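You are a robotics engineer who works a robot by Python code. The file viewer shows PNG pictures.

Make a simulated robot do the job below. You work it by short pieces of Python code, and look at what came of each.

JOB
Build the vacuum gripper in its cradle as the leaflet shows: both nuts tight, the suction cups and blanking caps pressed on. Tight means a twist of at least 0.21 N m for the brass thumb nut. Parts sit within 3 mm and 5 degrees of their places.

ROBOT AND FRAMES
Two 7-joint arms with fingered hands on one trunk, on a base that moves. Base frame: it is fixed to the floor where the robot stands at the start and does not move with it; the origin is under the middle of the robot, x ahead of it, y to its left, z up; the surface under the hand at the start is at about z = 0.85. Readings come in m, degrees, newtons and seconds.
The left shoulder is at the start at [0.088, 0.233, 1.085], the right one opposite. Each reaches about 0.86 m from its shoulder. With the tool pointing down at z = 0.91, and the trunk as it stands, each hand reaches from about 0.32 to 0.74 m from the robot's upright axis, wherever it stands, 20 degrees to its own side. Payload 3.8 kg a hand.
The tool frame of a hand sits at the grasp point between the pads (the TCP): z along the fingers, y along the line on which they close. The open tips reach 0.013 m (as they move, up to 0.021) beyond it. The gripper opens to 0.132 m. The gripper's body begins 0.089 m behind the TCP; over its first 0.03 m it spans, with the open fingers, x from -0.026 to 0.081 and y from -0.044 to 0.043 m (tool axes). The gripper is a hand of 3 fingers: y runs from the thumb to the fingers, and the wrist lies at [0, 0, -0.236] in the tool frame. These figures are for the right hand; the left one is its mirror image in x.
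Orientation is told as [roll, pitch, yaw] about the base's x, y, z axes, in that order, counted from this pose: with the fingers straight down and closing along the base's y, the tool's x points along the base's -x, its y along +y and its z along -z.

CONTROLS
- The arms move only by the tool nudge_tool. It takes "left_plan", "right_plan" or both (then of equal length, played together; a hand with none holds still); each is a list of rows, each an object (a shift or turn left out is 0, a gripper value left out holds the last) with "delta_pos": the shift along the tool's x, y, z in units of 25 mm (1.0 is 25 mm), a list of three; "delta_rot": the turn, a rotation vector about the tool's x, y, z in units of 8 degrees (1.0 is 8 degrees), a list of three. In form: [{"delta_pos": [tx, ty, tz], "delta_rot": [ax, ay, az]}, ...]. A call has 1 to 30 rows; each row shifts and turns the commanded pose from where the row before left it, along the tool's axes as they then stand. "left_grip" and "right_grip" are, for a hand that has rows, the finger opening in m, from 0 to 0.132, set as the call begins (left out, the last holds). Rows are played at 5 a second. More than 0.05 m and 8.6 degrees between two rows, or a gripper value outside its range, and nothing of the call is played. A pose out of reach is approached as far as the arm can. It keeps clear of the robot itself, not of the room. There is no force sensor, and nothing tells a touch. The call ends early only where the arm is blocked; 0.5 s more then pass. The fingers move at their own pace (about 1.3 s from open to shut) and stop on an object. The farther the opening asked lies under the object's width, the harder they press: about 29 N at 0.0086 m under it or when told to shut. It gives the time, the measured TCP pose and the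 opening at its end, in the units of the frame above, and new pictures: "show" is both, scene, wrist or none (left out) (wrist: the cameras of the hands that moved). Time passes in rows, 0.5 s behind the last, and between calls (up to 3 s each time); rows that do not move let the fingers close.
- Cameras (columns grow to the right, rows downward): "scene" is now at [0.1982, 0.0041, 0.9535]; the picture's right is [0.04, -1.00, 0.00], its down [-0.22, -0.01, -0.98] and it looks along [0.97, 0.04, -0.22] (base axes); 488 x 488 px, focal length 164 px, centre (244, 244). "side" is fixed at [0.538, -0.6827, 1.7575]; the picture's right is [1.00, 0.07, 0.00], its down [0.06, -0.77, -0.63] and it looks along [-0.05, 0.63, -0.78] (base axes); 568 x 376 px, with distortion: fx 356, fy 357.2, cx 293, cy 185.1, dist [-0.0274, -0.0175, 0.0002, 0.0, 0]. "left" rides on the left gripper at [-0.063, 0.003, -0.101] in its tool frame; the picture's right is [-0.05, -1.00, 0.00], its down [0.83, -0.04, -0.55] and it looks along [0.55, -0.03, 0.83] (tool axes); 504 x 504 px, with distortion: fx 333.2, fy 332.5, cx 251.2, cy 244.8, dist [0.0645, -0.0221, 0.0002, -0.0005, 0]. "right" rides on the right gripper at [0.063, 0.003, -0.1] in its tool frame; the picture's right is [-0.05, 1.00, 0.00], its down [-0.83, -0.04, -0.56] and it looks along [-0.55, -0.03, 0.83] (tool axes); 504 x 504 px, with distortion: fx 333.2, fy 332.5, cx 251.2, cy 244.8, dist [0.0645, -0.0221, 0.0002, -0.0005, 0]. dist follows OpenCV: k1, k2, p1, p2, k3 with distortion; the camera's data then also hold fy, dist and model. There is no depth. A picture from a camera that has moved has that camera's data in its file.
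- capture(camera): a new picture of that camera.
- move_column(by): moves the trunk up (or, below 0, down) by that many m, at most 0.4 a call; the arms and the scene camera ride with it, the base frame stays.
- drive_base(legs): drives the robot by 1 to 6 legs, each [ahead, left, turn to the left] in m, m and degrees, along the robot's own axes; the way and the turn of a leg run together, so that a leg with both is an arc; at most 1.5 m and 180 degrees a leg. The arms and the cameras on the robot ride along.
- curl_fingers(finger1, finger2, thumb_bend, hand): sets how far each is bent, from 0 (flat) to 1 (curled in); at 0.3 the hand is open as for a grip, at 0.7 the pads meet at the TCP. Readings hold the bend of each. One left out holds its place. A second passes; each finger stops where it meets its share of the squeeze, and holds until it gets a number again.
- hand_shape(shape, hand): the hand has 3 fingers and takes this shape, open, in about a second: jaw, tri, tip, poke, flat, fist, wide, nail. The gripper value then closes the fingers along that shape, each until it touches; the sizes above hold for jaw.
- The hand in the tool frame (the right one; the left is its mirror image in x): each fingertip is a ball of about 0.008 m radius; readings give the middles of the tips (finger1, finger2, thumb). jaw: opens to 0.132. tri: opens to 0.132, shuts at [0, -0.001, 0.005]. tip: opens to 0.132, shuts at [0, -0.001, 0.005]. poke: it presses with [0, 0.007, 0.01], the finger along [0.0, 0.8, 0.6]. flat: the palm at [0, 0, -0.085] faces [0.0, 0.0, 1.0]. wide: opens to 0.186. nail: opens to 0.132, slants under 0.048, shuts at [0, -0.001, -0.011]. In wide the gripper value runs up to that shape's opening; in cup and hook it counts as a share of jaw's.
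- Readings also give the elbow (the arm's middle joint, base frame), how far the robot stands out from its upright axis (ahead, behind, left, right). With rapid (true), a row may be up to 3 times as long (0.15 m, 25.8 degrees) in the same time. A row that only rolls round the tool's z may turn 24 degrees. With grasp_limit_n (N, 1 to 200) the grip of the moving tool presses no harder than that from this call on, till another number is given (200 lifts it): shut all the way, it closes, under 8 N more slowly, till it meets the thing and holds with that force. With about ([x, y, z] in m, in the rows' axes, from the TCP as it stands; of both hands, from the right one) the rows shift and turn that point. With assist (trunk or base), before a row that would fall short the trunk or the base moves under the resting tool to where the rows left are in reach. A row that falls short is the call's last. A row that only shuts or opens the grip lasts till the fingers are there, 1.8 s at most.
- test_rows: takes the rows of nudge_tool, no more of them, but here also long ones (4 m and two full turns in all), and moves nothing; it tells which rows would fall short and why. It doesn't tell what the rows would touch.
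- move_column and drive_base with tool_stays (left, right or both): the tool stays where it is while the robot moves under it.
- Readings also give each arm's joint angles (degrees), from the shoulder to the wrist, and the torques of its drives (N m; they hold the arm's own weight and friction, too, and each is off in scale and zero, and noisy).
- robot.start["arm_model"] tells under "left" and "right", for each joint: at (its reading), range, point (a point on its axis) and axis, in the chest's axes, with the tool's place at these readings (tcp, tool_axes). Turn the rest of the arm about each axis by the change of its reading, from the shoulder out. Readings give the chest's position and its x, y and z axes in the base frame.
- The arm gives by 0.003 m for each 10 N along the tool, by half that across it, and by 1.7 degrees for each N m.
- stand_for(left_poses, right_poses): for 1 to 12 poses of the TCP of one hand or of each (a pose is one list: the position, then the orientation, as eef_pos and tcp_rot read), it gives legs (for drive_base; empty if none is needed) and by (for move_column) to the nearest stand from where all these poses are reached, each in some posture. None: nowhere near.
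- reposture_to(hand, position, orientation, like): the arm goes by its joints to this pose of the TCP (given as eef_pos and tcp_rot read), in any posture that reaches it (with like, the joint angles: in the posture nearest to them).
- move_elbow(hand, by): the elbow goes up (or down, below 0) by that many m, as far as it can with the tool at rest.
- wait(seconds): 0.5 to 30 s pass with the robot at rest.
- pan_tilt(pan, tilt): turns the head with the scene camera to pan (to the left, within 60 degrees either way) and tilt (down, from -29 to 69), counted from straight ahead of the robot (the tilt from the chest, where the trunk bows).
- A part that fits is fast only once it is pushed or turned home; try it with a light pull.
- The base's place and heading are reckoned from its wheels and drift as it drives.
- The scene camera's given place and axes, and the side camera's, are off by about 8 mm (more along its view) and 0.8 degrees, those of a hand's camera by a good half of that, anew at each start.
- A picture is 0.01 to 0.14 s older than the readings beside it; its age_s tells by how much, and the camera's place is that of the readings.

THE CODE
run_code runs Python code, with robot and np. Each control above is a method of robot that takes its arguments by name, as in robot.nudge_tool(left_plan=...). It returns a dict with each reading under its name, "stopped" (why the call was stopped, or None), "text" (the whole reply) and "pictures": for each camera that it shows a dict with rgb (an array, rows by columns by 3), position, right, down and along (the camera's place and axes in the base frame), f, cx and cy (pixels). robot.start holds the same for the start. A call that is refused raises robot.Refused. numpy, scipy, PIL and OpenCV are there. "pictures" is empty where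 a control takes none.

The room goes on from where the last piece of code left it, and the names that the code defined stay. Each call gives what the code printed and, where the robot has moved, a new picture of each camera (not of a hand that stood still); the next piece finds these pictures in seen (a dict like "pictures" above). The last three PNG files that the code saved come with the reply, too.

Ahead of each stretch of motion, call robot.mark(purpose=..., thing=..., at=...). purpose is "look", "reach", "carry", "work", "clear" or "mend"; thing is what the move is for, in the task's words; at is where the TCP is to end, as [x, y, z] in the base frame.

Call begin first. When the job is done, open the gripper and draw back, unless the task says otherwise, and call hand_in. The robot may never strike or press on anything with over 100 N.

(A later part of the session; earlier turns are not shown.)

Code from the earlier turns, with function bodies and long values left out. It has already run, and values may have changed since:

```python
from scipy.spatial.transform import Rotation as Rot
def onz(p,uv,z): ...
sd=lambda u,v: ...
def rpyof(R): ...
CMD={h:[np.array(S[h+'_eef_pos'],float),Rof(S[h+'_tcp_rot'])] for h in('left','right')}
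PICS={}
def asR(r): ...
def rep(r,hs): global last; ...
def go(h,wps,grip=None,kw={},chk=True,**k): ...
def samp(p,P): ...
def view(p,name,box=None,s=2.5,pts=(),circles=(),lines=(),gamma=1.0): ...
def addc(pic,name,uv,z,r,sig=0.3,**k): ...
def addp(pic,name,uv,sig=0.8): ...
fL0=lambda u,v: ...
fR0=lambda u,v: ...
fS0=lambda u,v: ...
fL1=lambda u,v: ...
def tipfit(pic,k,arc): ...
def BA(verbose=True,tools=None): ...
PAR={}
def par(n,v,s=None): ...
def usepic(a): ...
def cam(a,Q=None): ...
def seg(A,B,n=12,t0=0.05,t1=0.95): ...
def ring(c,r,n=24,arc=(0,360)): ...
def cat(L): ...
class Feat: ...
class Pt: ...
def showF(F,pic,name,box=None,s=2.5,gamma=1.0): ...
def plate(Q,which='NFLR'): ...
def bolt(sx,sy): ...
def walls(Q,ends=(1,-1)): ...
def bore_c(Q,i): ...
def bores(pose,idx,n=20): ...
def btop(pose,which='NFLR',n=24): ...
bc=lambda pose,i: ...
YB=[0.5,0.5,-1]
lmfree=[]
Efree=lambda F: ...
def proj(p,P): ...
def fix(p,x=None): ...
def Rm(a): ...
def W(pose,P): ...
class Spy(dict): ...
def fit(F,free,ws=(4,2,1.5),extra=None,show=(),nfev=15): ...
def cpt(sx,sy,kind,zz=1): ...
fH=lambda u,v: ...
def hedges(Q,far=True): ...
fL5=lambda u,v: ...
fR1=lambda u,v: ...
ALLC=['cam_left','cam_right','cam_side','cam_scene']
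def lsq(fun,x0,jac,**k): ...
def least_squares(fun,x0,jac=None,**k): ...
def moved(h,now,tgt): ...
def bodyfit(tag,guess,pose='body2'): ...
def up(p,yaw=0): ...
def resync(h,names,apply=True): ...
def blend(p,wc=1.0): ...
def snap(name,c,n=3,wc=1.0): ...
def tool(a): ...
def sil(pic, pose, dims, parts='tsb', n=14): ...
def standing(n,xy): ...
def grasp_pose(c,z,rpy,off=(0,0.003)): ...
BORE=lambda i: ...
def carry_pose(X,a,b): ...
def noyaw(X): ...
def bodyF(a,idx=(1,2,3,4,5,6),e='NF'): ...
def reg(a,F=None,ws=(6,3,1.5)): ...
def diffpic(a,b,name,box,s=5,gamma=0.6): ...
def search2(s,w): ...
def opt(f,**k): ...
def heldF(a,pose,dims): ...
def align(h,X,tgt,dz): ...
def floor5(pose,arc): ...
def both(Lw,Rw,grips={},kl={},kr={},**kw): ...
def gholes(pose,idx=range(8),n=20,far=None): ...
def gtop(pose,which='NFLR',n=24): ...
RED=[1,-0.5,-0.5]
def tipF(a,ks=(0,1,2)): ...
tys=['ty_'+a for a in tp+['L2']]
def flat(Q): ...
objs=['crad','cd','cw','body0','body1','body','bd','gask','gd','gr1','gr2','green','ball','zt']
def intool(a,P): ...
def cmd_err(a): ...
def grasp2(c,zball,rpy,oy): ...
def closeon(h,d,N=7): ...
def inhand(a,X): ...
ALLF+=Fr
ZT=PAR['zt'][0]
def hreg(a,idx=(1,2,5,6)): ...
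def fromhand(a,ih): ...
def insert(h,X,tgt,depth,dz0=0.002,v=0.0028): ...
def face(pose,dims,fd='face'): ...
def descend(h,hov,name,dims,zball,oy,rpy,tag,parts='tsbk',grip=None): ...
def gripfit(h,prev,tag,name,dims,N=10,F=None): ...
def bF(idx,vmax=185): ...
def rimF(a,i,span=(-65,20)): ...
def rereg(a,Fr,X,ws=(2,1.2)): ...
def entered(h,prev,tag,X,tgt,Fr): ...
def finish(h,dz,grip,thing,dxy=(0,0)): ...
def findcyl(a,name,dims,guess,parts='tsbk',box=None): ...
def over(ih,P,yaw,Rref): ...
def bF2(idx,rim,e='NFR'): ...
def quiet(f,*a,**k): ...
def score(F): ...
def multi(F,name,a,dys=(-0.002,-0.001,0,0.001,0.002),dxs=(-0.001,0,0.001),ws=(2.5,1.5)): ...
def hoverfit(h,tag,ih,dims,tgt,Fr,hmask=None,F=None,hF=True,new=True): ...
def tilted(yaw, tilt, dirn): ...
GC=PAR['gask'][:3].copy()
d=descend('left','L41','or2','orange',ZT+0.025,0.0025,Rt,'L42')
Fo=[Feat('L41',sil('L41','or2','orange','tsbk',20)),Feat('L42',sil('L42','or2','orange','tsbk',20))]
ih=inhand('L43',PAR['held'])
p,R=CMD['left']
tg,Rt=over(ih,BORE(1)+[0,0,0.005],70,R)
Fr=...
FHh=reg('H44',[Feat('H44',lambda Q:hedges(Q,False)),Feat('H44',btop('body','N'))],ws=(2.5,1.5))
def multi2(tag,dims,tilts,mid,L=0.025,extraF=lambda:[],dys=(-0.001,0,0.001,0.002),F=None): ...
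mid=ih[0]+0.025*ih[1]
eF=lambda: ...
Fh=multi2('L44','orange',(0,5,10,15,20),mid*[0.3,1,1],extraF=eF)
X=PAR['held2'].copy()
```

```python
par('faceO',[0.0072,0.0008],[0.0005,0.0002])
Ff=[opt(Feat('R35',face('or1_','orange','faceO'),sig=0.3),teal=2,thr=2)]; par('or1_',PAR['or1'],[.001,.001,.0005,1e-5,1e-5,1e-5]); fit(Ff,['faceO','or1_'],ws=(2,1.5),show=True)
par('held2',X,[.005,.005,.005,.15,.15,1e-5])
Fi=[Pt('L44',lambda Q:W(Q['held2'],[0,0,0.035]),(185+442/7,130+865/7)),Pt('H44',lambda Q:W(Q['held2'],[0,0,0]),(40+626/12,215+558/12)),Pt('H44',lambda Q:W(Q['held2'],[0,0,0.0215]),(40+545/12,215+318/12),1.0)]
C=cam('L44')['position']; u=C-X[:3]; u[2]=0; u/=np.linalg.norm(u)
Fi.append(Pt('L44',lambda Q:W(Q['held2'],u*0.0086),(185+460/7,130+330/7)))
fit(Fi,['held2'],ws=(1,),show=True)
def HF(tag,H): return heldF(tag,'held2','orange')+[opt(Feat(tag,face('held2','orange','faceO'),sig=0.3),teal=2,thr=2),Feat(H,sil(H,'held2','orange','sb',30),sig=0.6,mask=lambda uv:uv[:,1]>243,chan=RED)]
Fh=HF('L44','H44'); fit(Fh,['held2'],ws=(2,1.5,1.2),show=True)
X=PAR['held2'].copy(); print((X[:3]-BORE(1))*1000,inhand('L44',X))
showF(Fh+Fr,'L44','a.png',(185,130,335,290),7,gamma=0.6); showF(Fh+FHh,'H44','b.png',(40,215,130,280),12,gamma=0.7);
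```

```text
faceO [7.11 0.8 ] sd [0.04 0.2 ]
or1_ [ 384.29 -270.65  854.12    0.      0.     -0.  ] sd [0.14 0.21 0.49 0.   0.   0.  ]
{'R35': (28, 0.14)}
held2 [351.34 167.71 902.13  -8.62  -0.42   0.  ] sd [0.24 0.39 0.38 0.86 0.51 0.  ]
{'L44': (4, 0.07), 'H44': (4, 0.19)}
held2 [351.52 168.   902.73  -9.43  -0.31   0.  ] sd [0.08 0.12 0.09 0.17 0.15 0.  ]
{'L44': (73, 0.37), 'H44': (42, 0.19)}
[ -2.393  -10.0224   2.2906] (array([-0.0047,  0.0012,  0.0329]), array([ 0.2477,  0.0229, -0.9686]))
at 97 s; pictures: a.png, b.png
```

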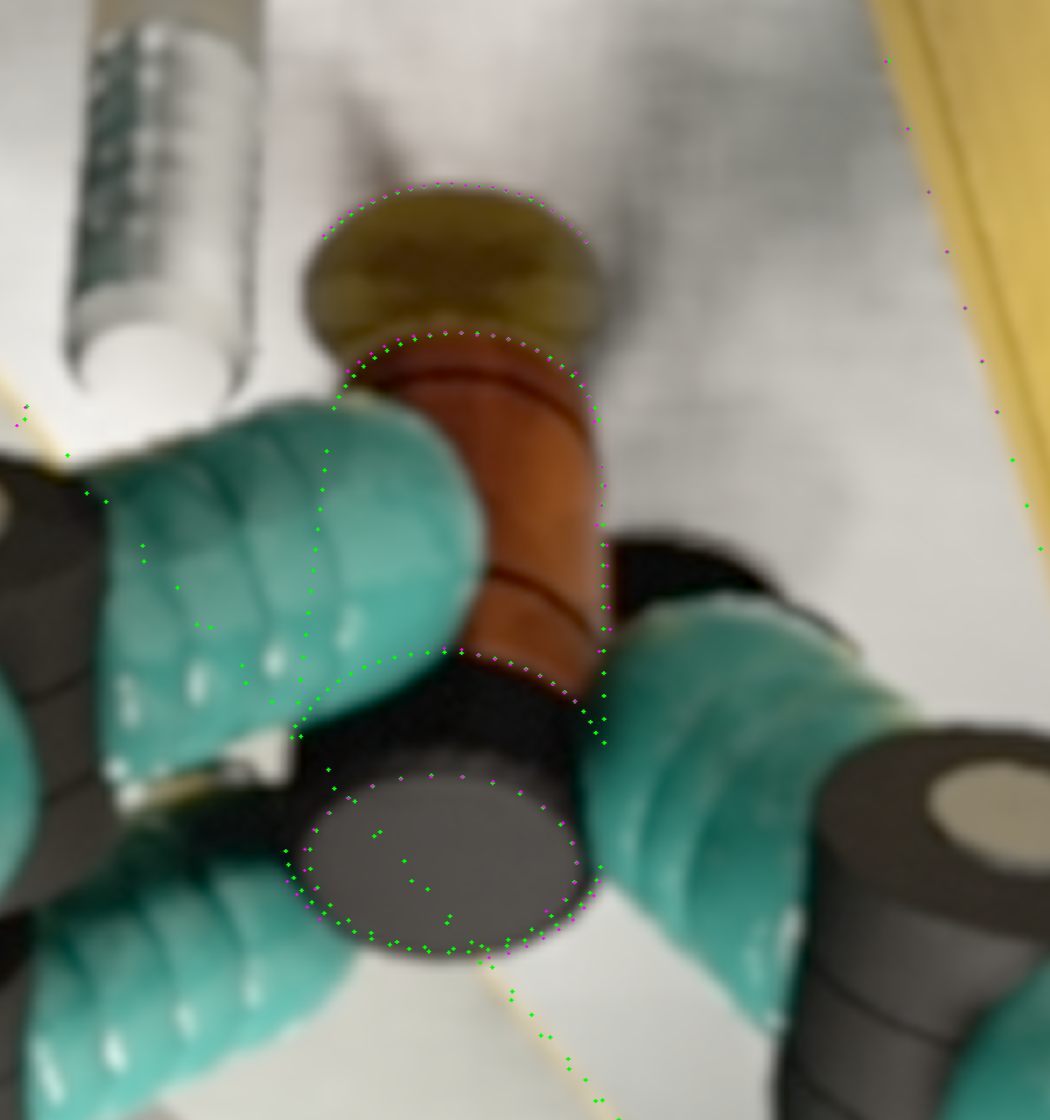

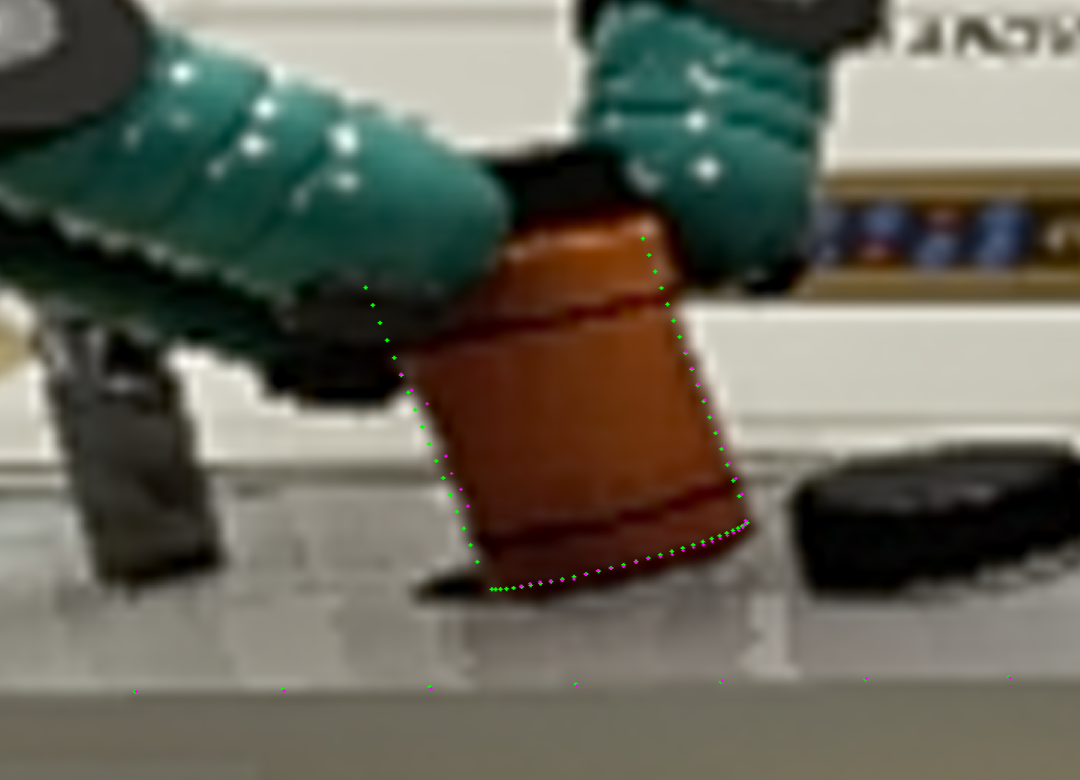

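```python
a=align('left',X,BORE(1),0.003); p,R=CMD['left']
r=go('left',[((p+a[0])/2+[0,0,0.0015],Rot.from_matrix([R,a[1]]).mean().as_matrix()),a],v=0.005,w=3,ease=1,blend=0.003)
snap('L45','left',8); snap('H45','scene',4)
LF=lambda a:[Feat(a,btop('body','NFL',50),mask=lambda uv:uv[:,1]<190),Feat(a,lambda Q:plate(Q,'NF'),chan=YB,mask=lambda uv:uv[:,1]<190)]
Fr=reg('L45',LF('L45')+[rimF('L45',1)]); FHh=quiet(reg,'H45',[Feat('H45',lambda Q:hedges(Q,False)),Feat('H45',btop('body','N'))],ws=(2.5,1.5))
Y=noyaw(carry_pose(X,'L44','L45')); print('if rigid',(Y[:3]-BORE(1))*1000,np.degrees(Y[3:5]))
par('held2',Y,[.003,.003,.002,.1,.1,1e-5]); Fh=HF('L45','H45'); multi(Fh,'held2','L45',dys=(-.001,0,.001),dxs=(-.001,0,.001,.002))
X2=PAR['held2'].copy(); print((X2[:3]-BORE(1))*1000,inhand('L45',X2))
showF(Fh+Fr,'L45','a.png',(185,130,335,290),7,gamma=0.6); showF(Fh+FHh,'H45','b.png',(40,215,130,280),12,gamma=0.7); diffpic('L44','L45','c.png',(200,155,320,280),5)
```

```text
t=98.2 left pos [0.3572, 0.1829, 0.9359] rot [1.4, 14.4, 70.4] gap 0.0076 err mm [-0.2  1.1 -0.7] deg [-0.2  0.2  0.1]
   q [102.0, 87.5, -56.8, 131.8, -64.0, 83.4, 50.4] tau [7.93, 4.35, 6.86, -1.05, 0.1, -0.16, 0.01] bend [0.69, 0.67, 0.67] tips [[-0.0117, 0.0088, 0.0045], [0.0115, 0.0133, 0.0047], [0.0008, -0.0132, 0.004]]
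E_L45 [-0.27  0.56  0.79 -0.13 -0.05  0.05] sd [0.17 0.2  0.16 0.08 0.06 0.06]
{'L45': (60, 0.31)}
if rigid [-0.0508  0.5547  3.3643] [-0.0881  0.0296]
scores [448, 448, 447, 446, 442, 439, 439, 436, 430, 429, 427, 350]
held2 [353.56 178.59 903.45   0.32   0.25   0.  ] sd [0.08 0.1  0.1  0.16 0.14 0.  ]
{'L45': (80, 0.23), 'H45': (38, 0.28)}
[-0.3553  0.5678  3.0108] (array([-0.0047,  0.0015,  0.0333]), array([ 0.253 ,  0.0168, -0.9673]))
at 98 s; pictures: scene, left, side, a.png, b.png, c.png
```

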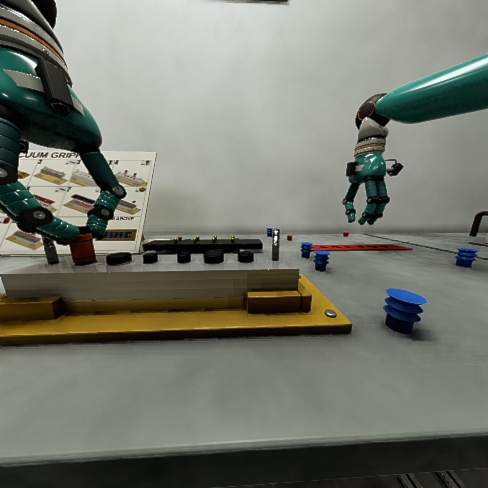

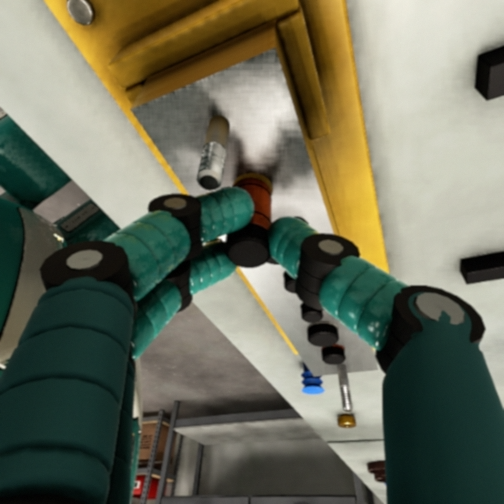

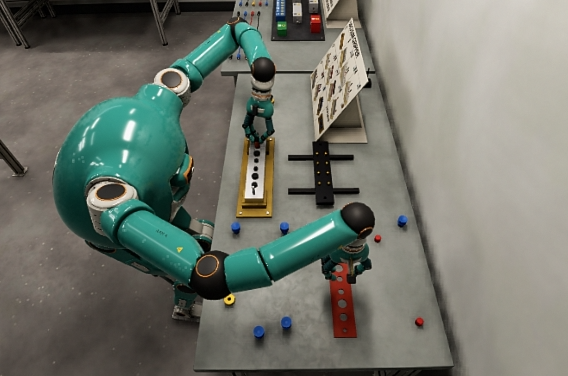

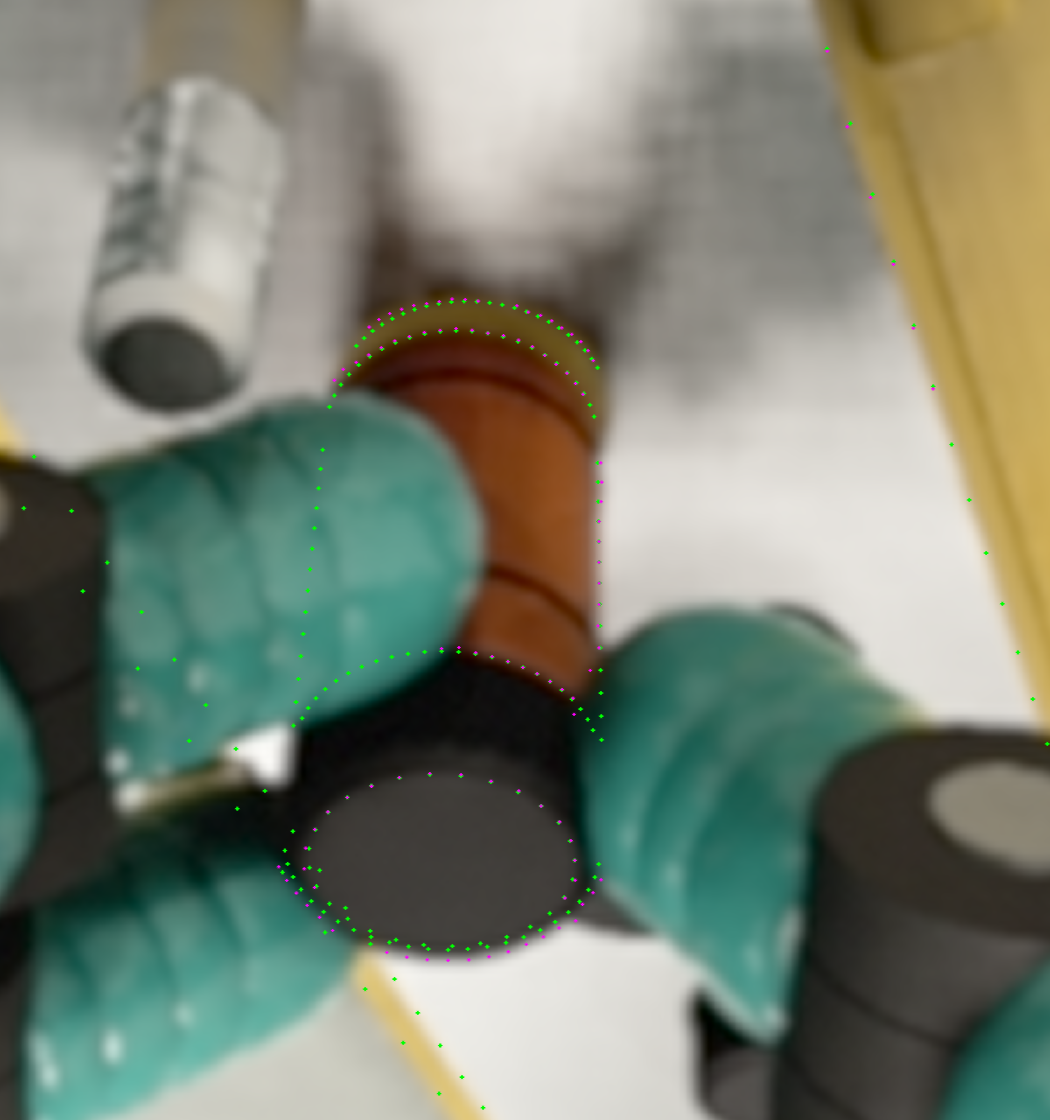

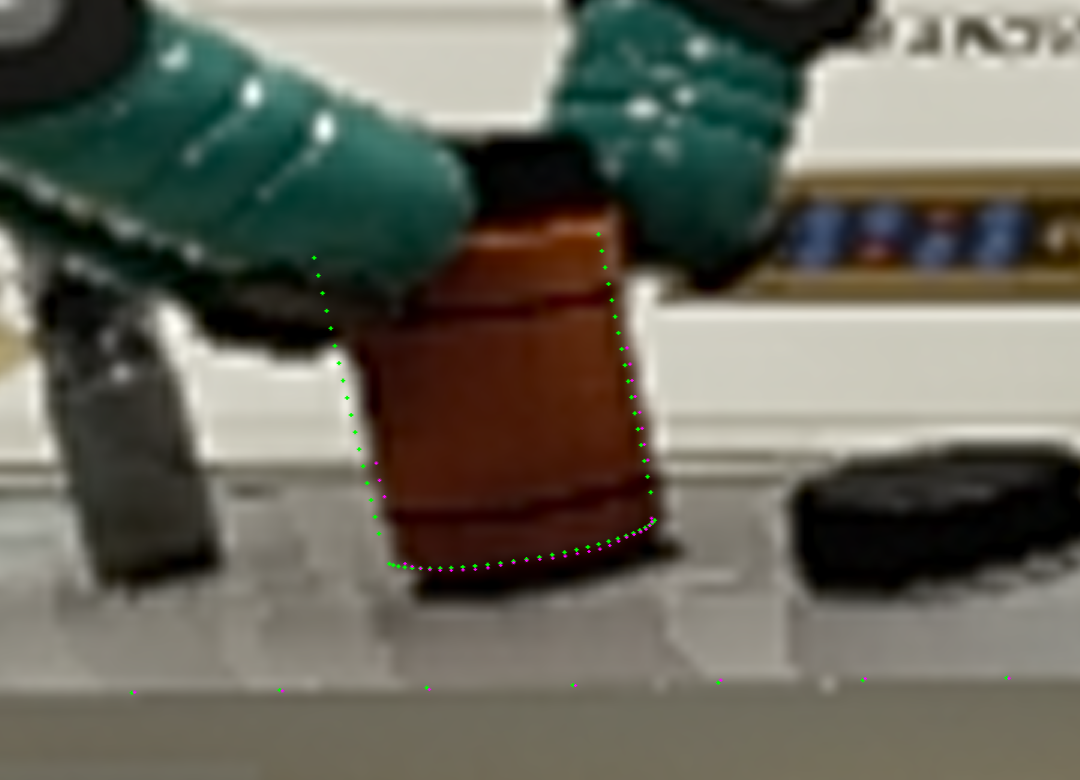

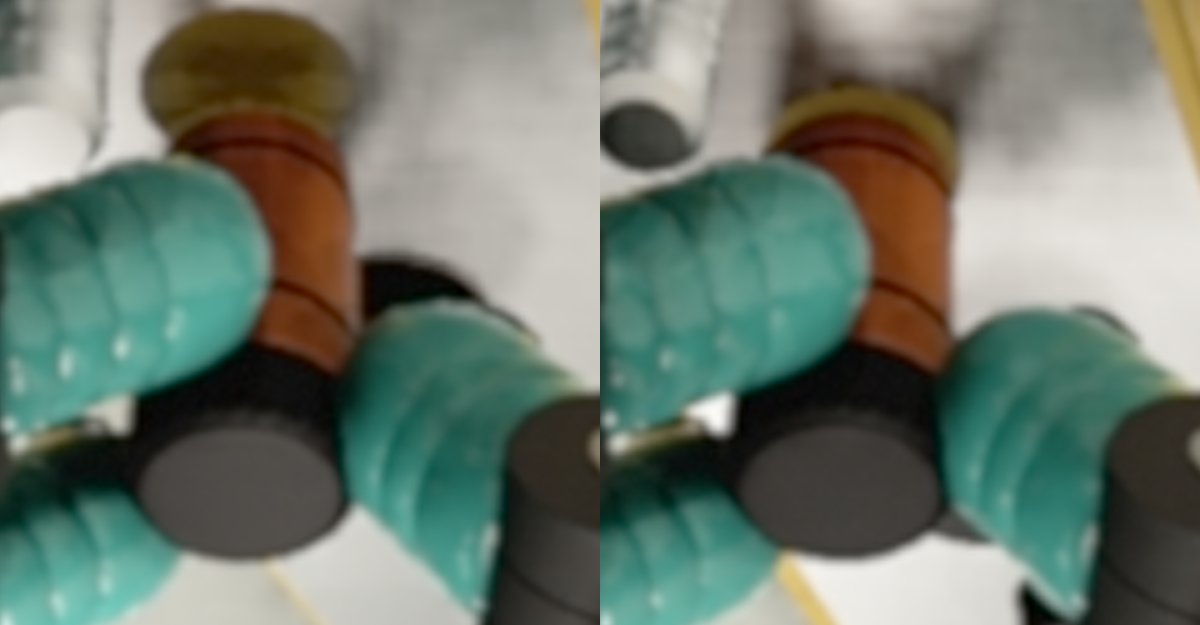

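```python
r=insert('left',X2,BORE(1),0.0035,dz0=0.0015)
Y=entered('left','L45','L46',X2,BORE(1),LF)
assert (Y[2]-BORE(1)[2])<-0.0022
finish('left',0.006,0.032,'orange cartridge')
snap('L47','left',4); snap('H47','scene'); view(PICS['L47'],'a.png',(120,60,380,300),4,gamma=0.7);
```

```text
t=99.5 left pos [0.3575, 0.1814, 0.9303] rot [0.9, 14.1, 70.2] gap 0.0076 err mm [-0.1  0.   0.3] deg [ 0.3 -0.1  0. ]
   q [101.2, 87.4, -57.1, 132.5, -65.3, 82.5, 50.7] tau [7.1, 4.11, 6.84, -0.78, 0.11, -0.39, -0.03] bend [0.69, 0.67, 0.67] tips [[-0.0117, 0.0088, 0.0045], [0.0115, 0.0133, 0.0047], [0.0008, -0.0132, 0.004]]
E_L46 [-0.3   0.21  1.06 -0.05 -0.07 -0.06] sd [0.16 0.19 0.15 0.08 0.06 0.06]
{'L46': (39, 0.14)}
if rigid [ 0.321  -0.1549 -3.843 ] [ 0.3944 -0.1998]
t=100.5 left pos [0.36, 0.1809, 0.9237] rot [0.9, 14.1, 70.1] gap 0.0082 err mm [ 2.4 -0.5 -0.3] deg [ 0.3 -0.1 -0.1]
   q [100.5, 87.3, -57.4, 132.8, -66.3, 81.9, 50.6] tau [7.29, 4.84, 6.92, -0.58, 0.16, -0.33, -0.05] bend [0.7, 0.67, 0.67] tips [[-0.0117, 0.0088, 0.0045], [0.0115, 0.0133, 0.0047], [0.0008, -0.0132, 0.004]]
t=101.8 left pos [0.36, 0.1809, 0.924] rot [0.9, 14.1, 70.2] gap 0.0301 err mm [ 2.4 -0.5 -0. ] deg [ 0.3 -0.1  0. ]
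   q [100.5, 87.4, -57.4, 132.8, -66.2, 81.9, 50.6] tau [7.5, 4.59, 7.03, -0.87, 0.14, -0.27, 0.02] bend [0.61, 0.61, 0.61] tips [[-0.0119, 0.0229, 0.0061], [0.0119, 0.0233, 0.005], [0.0002, -0.0245, 0.004]]
at 102 s; pictures: scene, left, side, c.png, b.png, a.png
```

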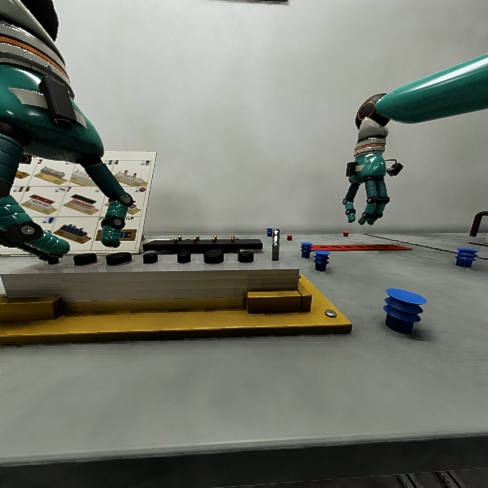

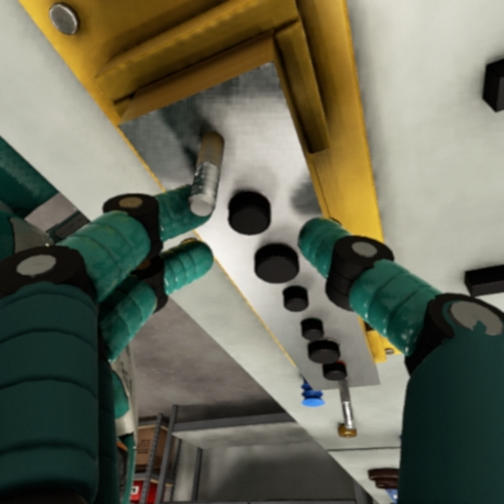

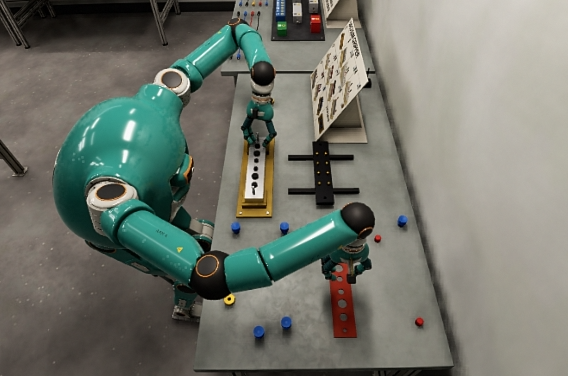

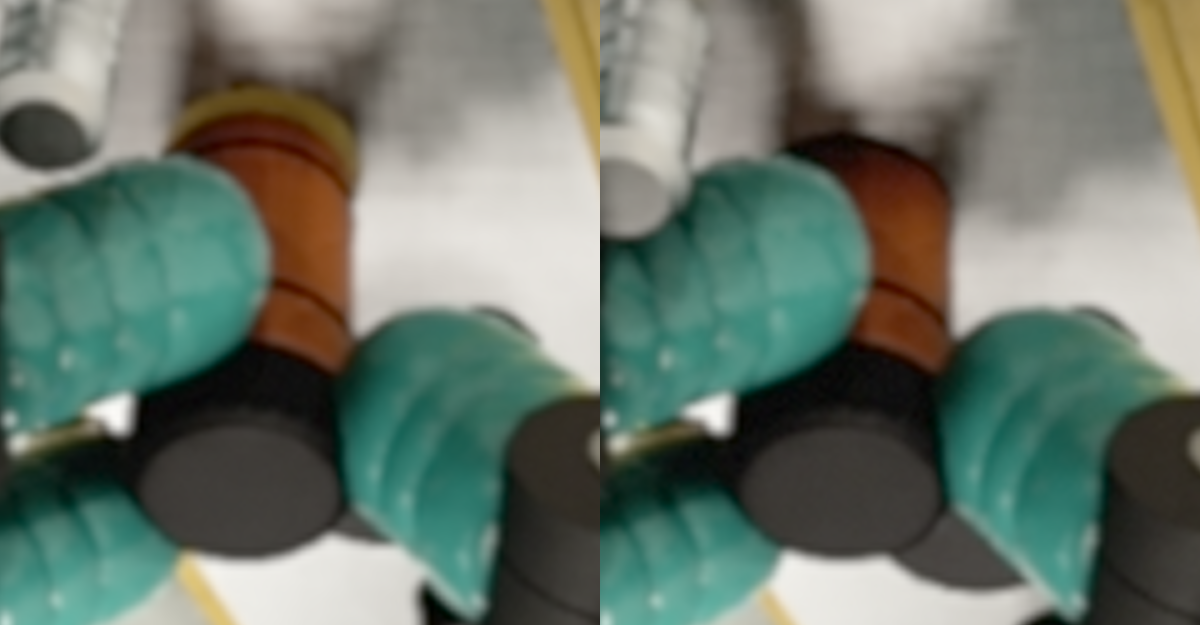

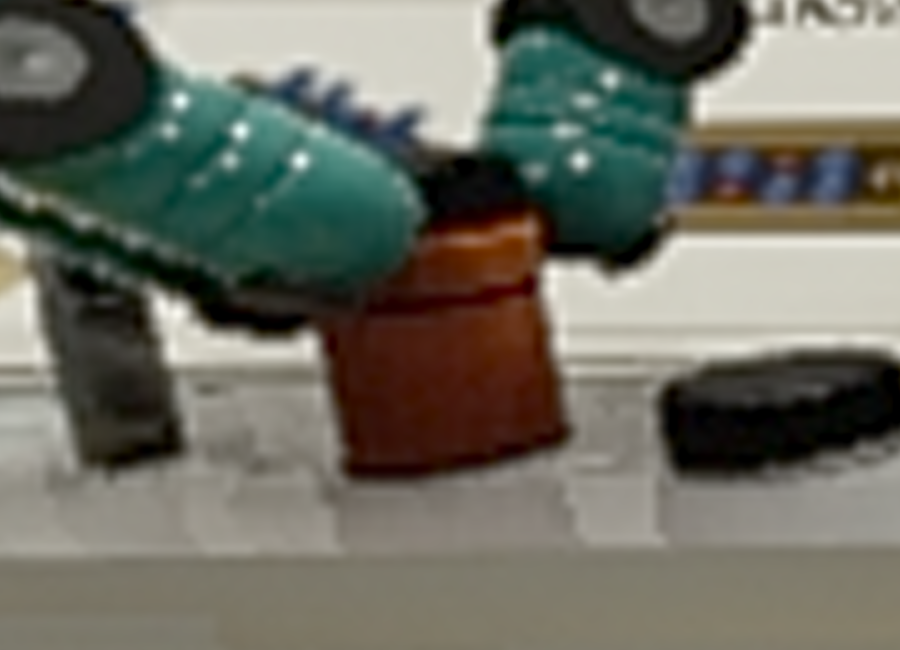

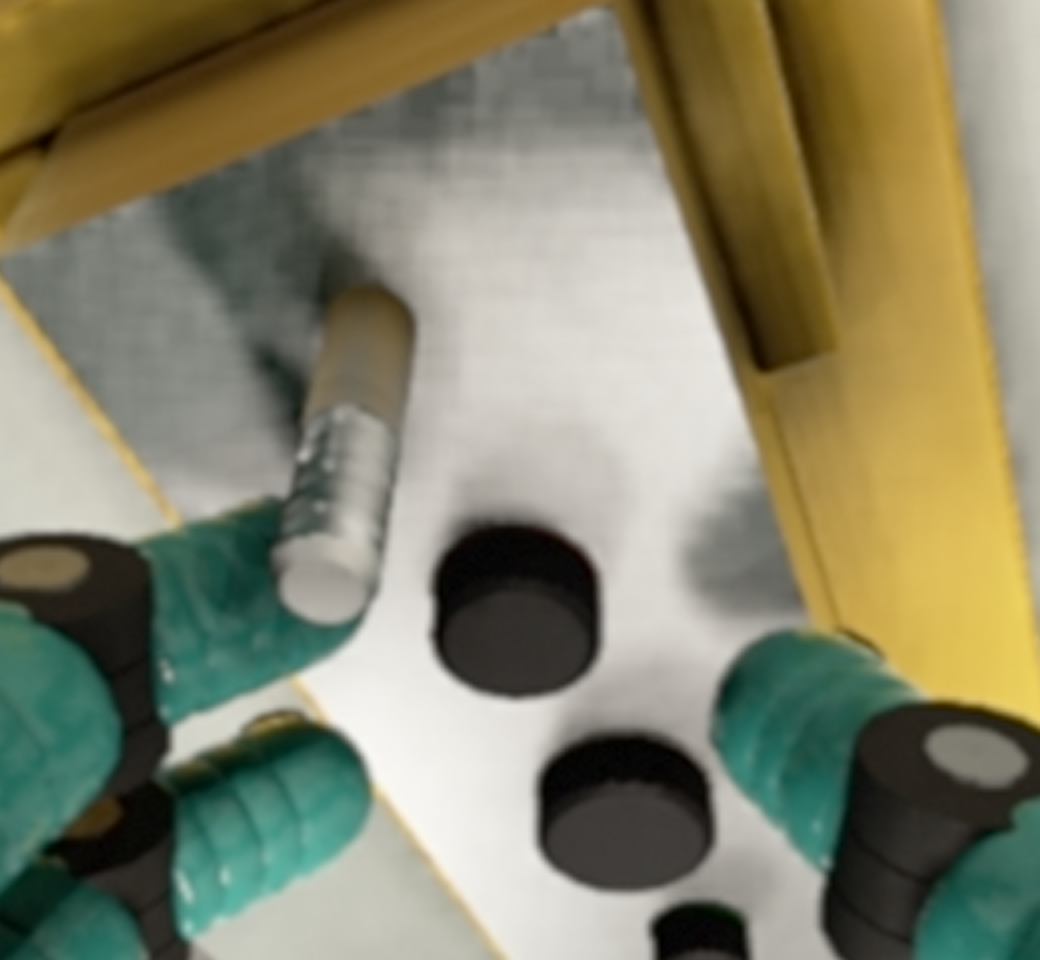

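```python
NL=onz(cam('S41'),sd(282,352),ZT+0.011); print(NL)
p=CMD['left'][0]
robot.mark(purpose='clear',thing='orange cartridge',at=[NL[0],NL[1],0.925])
r=go('left',[(p+[0,-0.002,0.055],None),(np.r_[NL[:2]+[0,-0.02],0.975],[0,0,140]),(np.r_[NL[:2],0.925],[0,0,150])],v=0.045,vend=0.012,blend=[0.025,0.04])
snap('L48','left',4); snap('H48','scene',4); snap('S48','side',4)
robot.mark(purpose='reach',thing='gasket',at=[GC[0],GC[1],0.86])
r=robot.hand_shape(shape='nail',hand='right'); rep(r,['right']); print(r['text'])
snap('R49','right',4); snap('H49','scene',4)
view(PICS['L48'],'a.png',(170,100,340,270),5,gamma=0.8); view(PICS['H49'],'b.png',(310,150,430,260),9,gamma=0.7);
```

```text
[0.3615 0.4814 0.8652]
t=105.3 left pos [0.3631, 0.4814, 0.925] rot [-0.1, -0.2, 149.6] gap 0.0304 err mm [1.6 0.  0. ] deg [ 0.2  0.1 -0.4]
   q [90.8, 124.3, -67.2, 115.9, -69.4, 81.6, 75.7] tau [2.68, 5.73, 7.95, -1.21, -0.09, 0.02, 0.02] bend [0.6, 0.61, 0.61] tips [[-0.0114, 0.024, 0.0061], [0.0119, 0.0233, 0.005], [0.0002, -0.0245, 0.004]]
t=106.2 right pos [0.639, -0.278, 0.9312] rot [-0.2, 0.1, 94.9] gap 0.1263 err mm [0.7 1.1 0.6] deg [-0.1 -0.2  0. ]
   q [111.6, 60.2, -66.9, 63.7, 91.8, -99.3, -155.7] tau [15.75, 5.07, 5.88, -0.1, -0.09, 0.02, 0.0] bend [0.31, 0.31, 0.32] tips [[0.0114, 0.0729, 0.006], [-0.0124, 0.0727, 0.0058], [0.0, -0.073, 0.0051]]
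t: 106.2
left_eef_pos: [0.3631, 0.4811, 0.9252]
left_tcp_rot: [-0.1, -0.2, 149.5]
left_finger_gap: 0.0304
left_shape: jaw
left_bend: [0.6, 0.61, 0.61]
left_fingertips: [[-0.0114, 0.024, 0.0061], [0.0119, 0.0233, 0.005], [0.0002, -0.0245, 0.004]]
left_joint angles: [90.8, 124.3, -67.2, 115.9, -69.4, 81.6, 75.7]
left_joint torques: [2.95, 5.9, 7.57, -1.39, 0.02, -0.03, -0.02]
left_elbow: [0.072, 0.5364, 1.1953]
right_eef_pos: [0.639, -0.278, 0.9312]
right_tcp_rot: [-0.2, 0.1, 94.9]
right_finger_gap: 0.1263
right_shape: nail
right_bend: [0.31, 0.31, 0.32]
right_fingertips: [[0.0114, 0.0729, 0.006], [-0.0124, 0.0727, 0.0058], [0.0, -0.073, 0.0051]]
right_joint angles: [111.6, 60.2, -66.9, 63.7, 91.8, -99.3, -155.7]
right_joint torques: [15.75, 5.07, 5.88, -0.1, -0.09, 0.02, 0.0]
right_elbow: [0.3663, -0.3955, 1.1151]
trunk travel left (down, up): [-0.375, 0.107]
robot x, y, heading: [0.0016, -0.0006, 0.1]
stands out: [0.723, 0.28, 0.607, 0.461]
chest position: [0.0415, 0.0002, 1.0736]
chest axes: [[0.8923, 0.0, -0.4515], [0.0, 1.0, 0.0], [0.4515, 0.0, 0.8923]]
head pan, tilt: [2.2, 12.7]
at 106 s; pictures: scene, right, left, side, a.png, b.png
```

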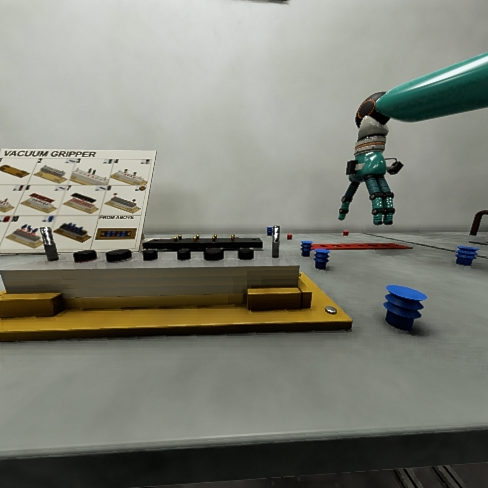

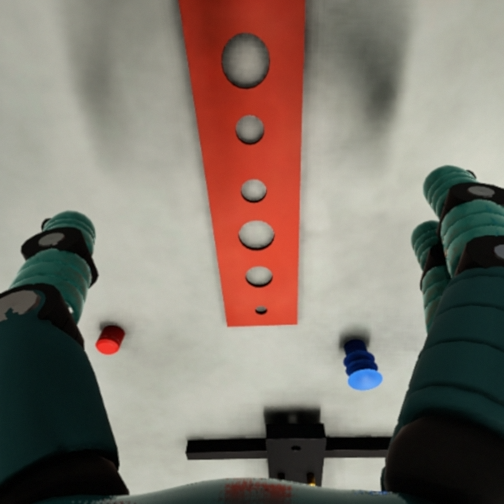

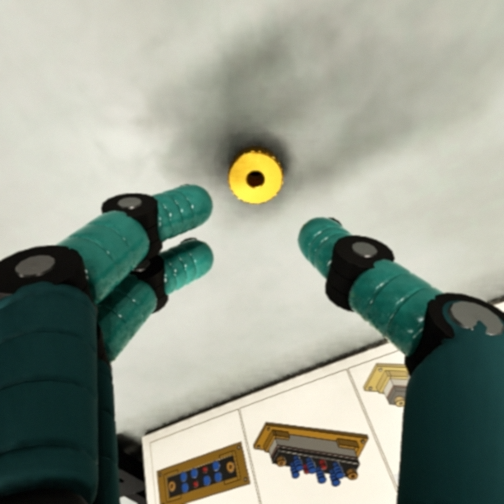

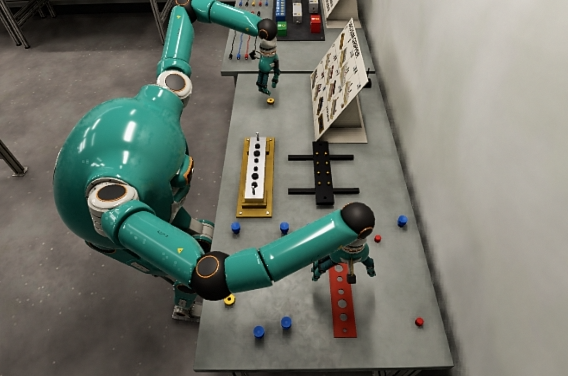

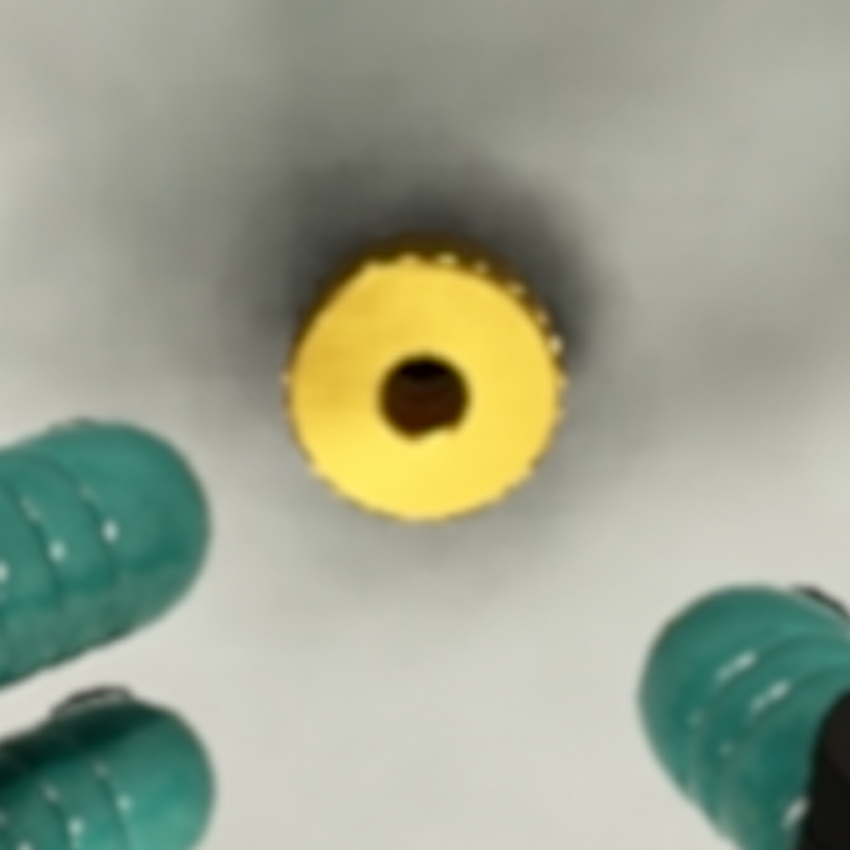

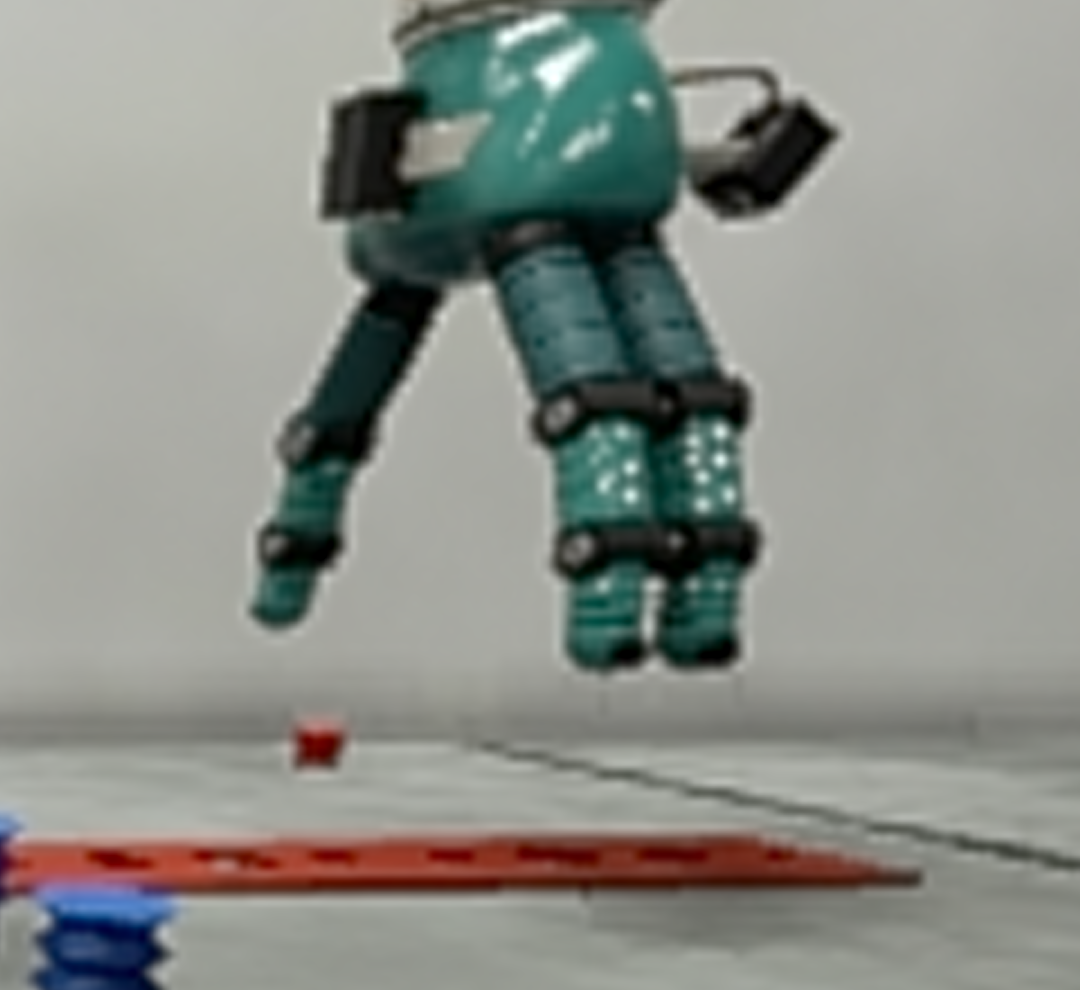

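```python
FG41=[Feat('R41',gtop('gask','NFL'),chan=RED),Feat('R41',gholes('gask'),chan=RED),Feat('R49',gtop('gask','NFL'),chan=RED),Feat('R49',gholes('gask'),chan=RED)]
fit(FG41,['E_R41','E_R49'],ws=(5,2.5,1.5),show=True)
ALLF+=FG41
fit(ALLF,ALLC+objs+lmfree+tys+Efree(ALLF),ws=(1.5,),extra=flat,show=ALLC+['body','zt','gask','gd','E_R41','E_R49']); ZT=PAR['zt'][0]
print('cmd err',cmd_err('R49')*1000)
GC=PAR['gask'][:3].copy(); yawG=np.degrees(PAR['gask'][5])+90
r=go('right',[(np.r_[GC[:2],ZT+0.028]-cmd_err('R49')*0.7,[0,0,yawG])],grip=0.066,v=0.012,ease=2)
snap('R50','right',4); snap('H50','scene',6)
view(PICS['R50'],'a.png',(60,130,460,330),3.2,gamma=0.7); view(PICS['H50'],'b.png',(330,195,410,260),14,gamma=0.7);
```

```text
E_R41 [ 1.16  0.08 -0.66  0.01  0.03  0.14] sd [0.25 0.24 0.13 0.06 0.06 0.05]
E_R49 [ 1.11  0.04 -0.63  0.02  0.03  0.14] sd [0.25 0.23 0.13 0.06 0.06 0.05]
{'R41': (163, 0.09), 'R49': (166, 0.09)}
cam_left [-0.14 -3.55 -4.07 -0.08 -0.04  0.14] sd [0.2  0.15 0.47 0.04 0.06 0.05]
cam_right [  1.62   2.17 -11.69  -0.19  -0.65   0.07] sd [0.27 0.2  0.49 0.06 0.05 0.06]
cam_side [-1.57 -2.88 -6.81  0.06  0.27 -0.29] sd [2.97 3.07 1.4  0.15 0.15 0.11]
cam_scene [ 2.34 -0.61 -3.11 -0.07 -0.24  0.06] sd [0.54 0.63 0.45 0.13 0.11 0.06]
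body [361.14  93.36 900.11   0.    -0.     4.85] sd [0.21 0.25 0.47 0.01 0.01 0.06]
zt [853.84] sd [0.49]
gask [ 639.02 -278.74  855.12   -0.      0.      4.98] sd [0.32 0.31 0.49 0.01 0.01 0.06]
gd [ 28.   135.36   1.37   7.67  11.64   9.6    4.36 118.22] sd [0.04 0.16 0.23 0.03 0.03 0.04 0.04 0.14]
E_R41 [ 0.4   0.07 -0.38  0.01  0.01  0.06] sd [0.35 0.32 0.27 0.06 0.07 0.06]
E_R49 [ 0.35  0.03 -0.36  0.01  0.    0.05] sd [0.35 0.32 0.27 0.06 0.07 0.06]
{'L0': (173, 0.13), 'R0': (418, 0.17), 'S0': (220, 0.11), 'L1': (209, 0.24), 'L2': (172, 0.15), 'H0': (139, 0.28), 'H1': (134, 0.31), 'L5': (173, 0.13), 'R1': (108, 0.17), 'L9': (171, 0.14), 'R10': (130, 0.31), 'H10': (105, 0.16), 'L13': (111, 0.1), 'L16': (112, 0.09), 'L17': (56, 0.18), 'L11': (96, 0.14), 'R17': (212, 0.13), 'L10': (95, 0.13), 'R20': (119, 0.14), 'R41': (163, 0.08), 'R49': (166, 0.07)}
cmd err [0.1995 0.1664 0.7076]
t=108.0 right pos [0.6401, -0.2798, 0.8823] rot [-0.2, 0.0, 95.2] gap 0.0664 err mm [ 1.2 -0.9  1. ] deg [ 0.  -0.2  0.2]
   q [106.6, 59.7, -66.9, 65.3, 90.1, -94.7, -155.6] tau [15.56, 5.71, 6.08, 0.21, -0.08, 0.06, 0.0] bend [0.51, 0.51, 0.45] tips [[0.0123, 0.0406, 0.0007], [-0.0114, 0.0407, 0.0012], [-0.0002, -0.0418, 0.0008]]
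at 108 s; pictures: scene, right, side, a.png, b.png
```

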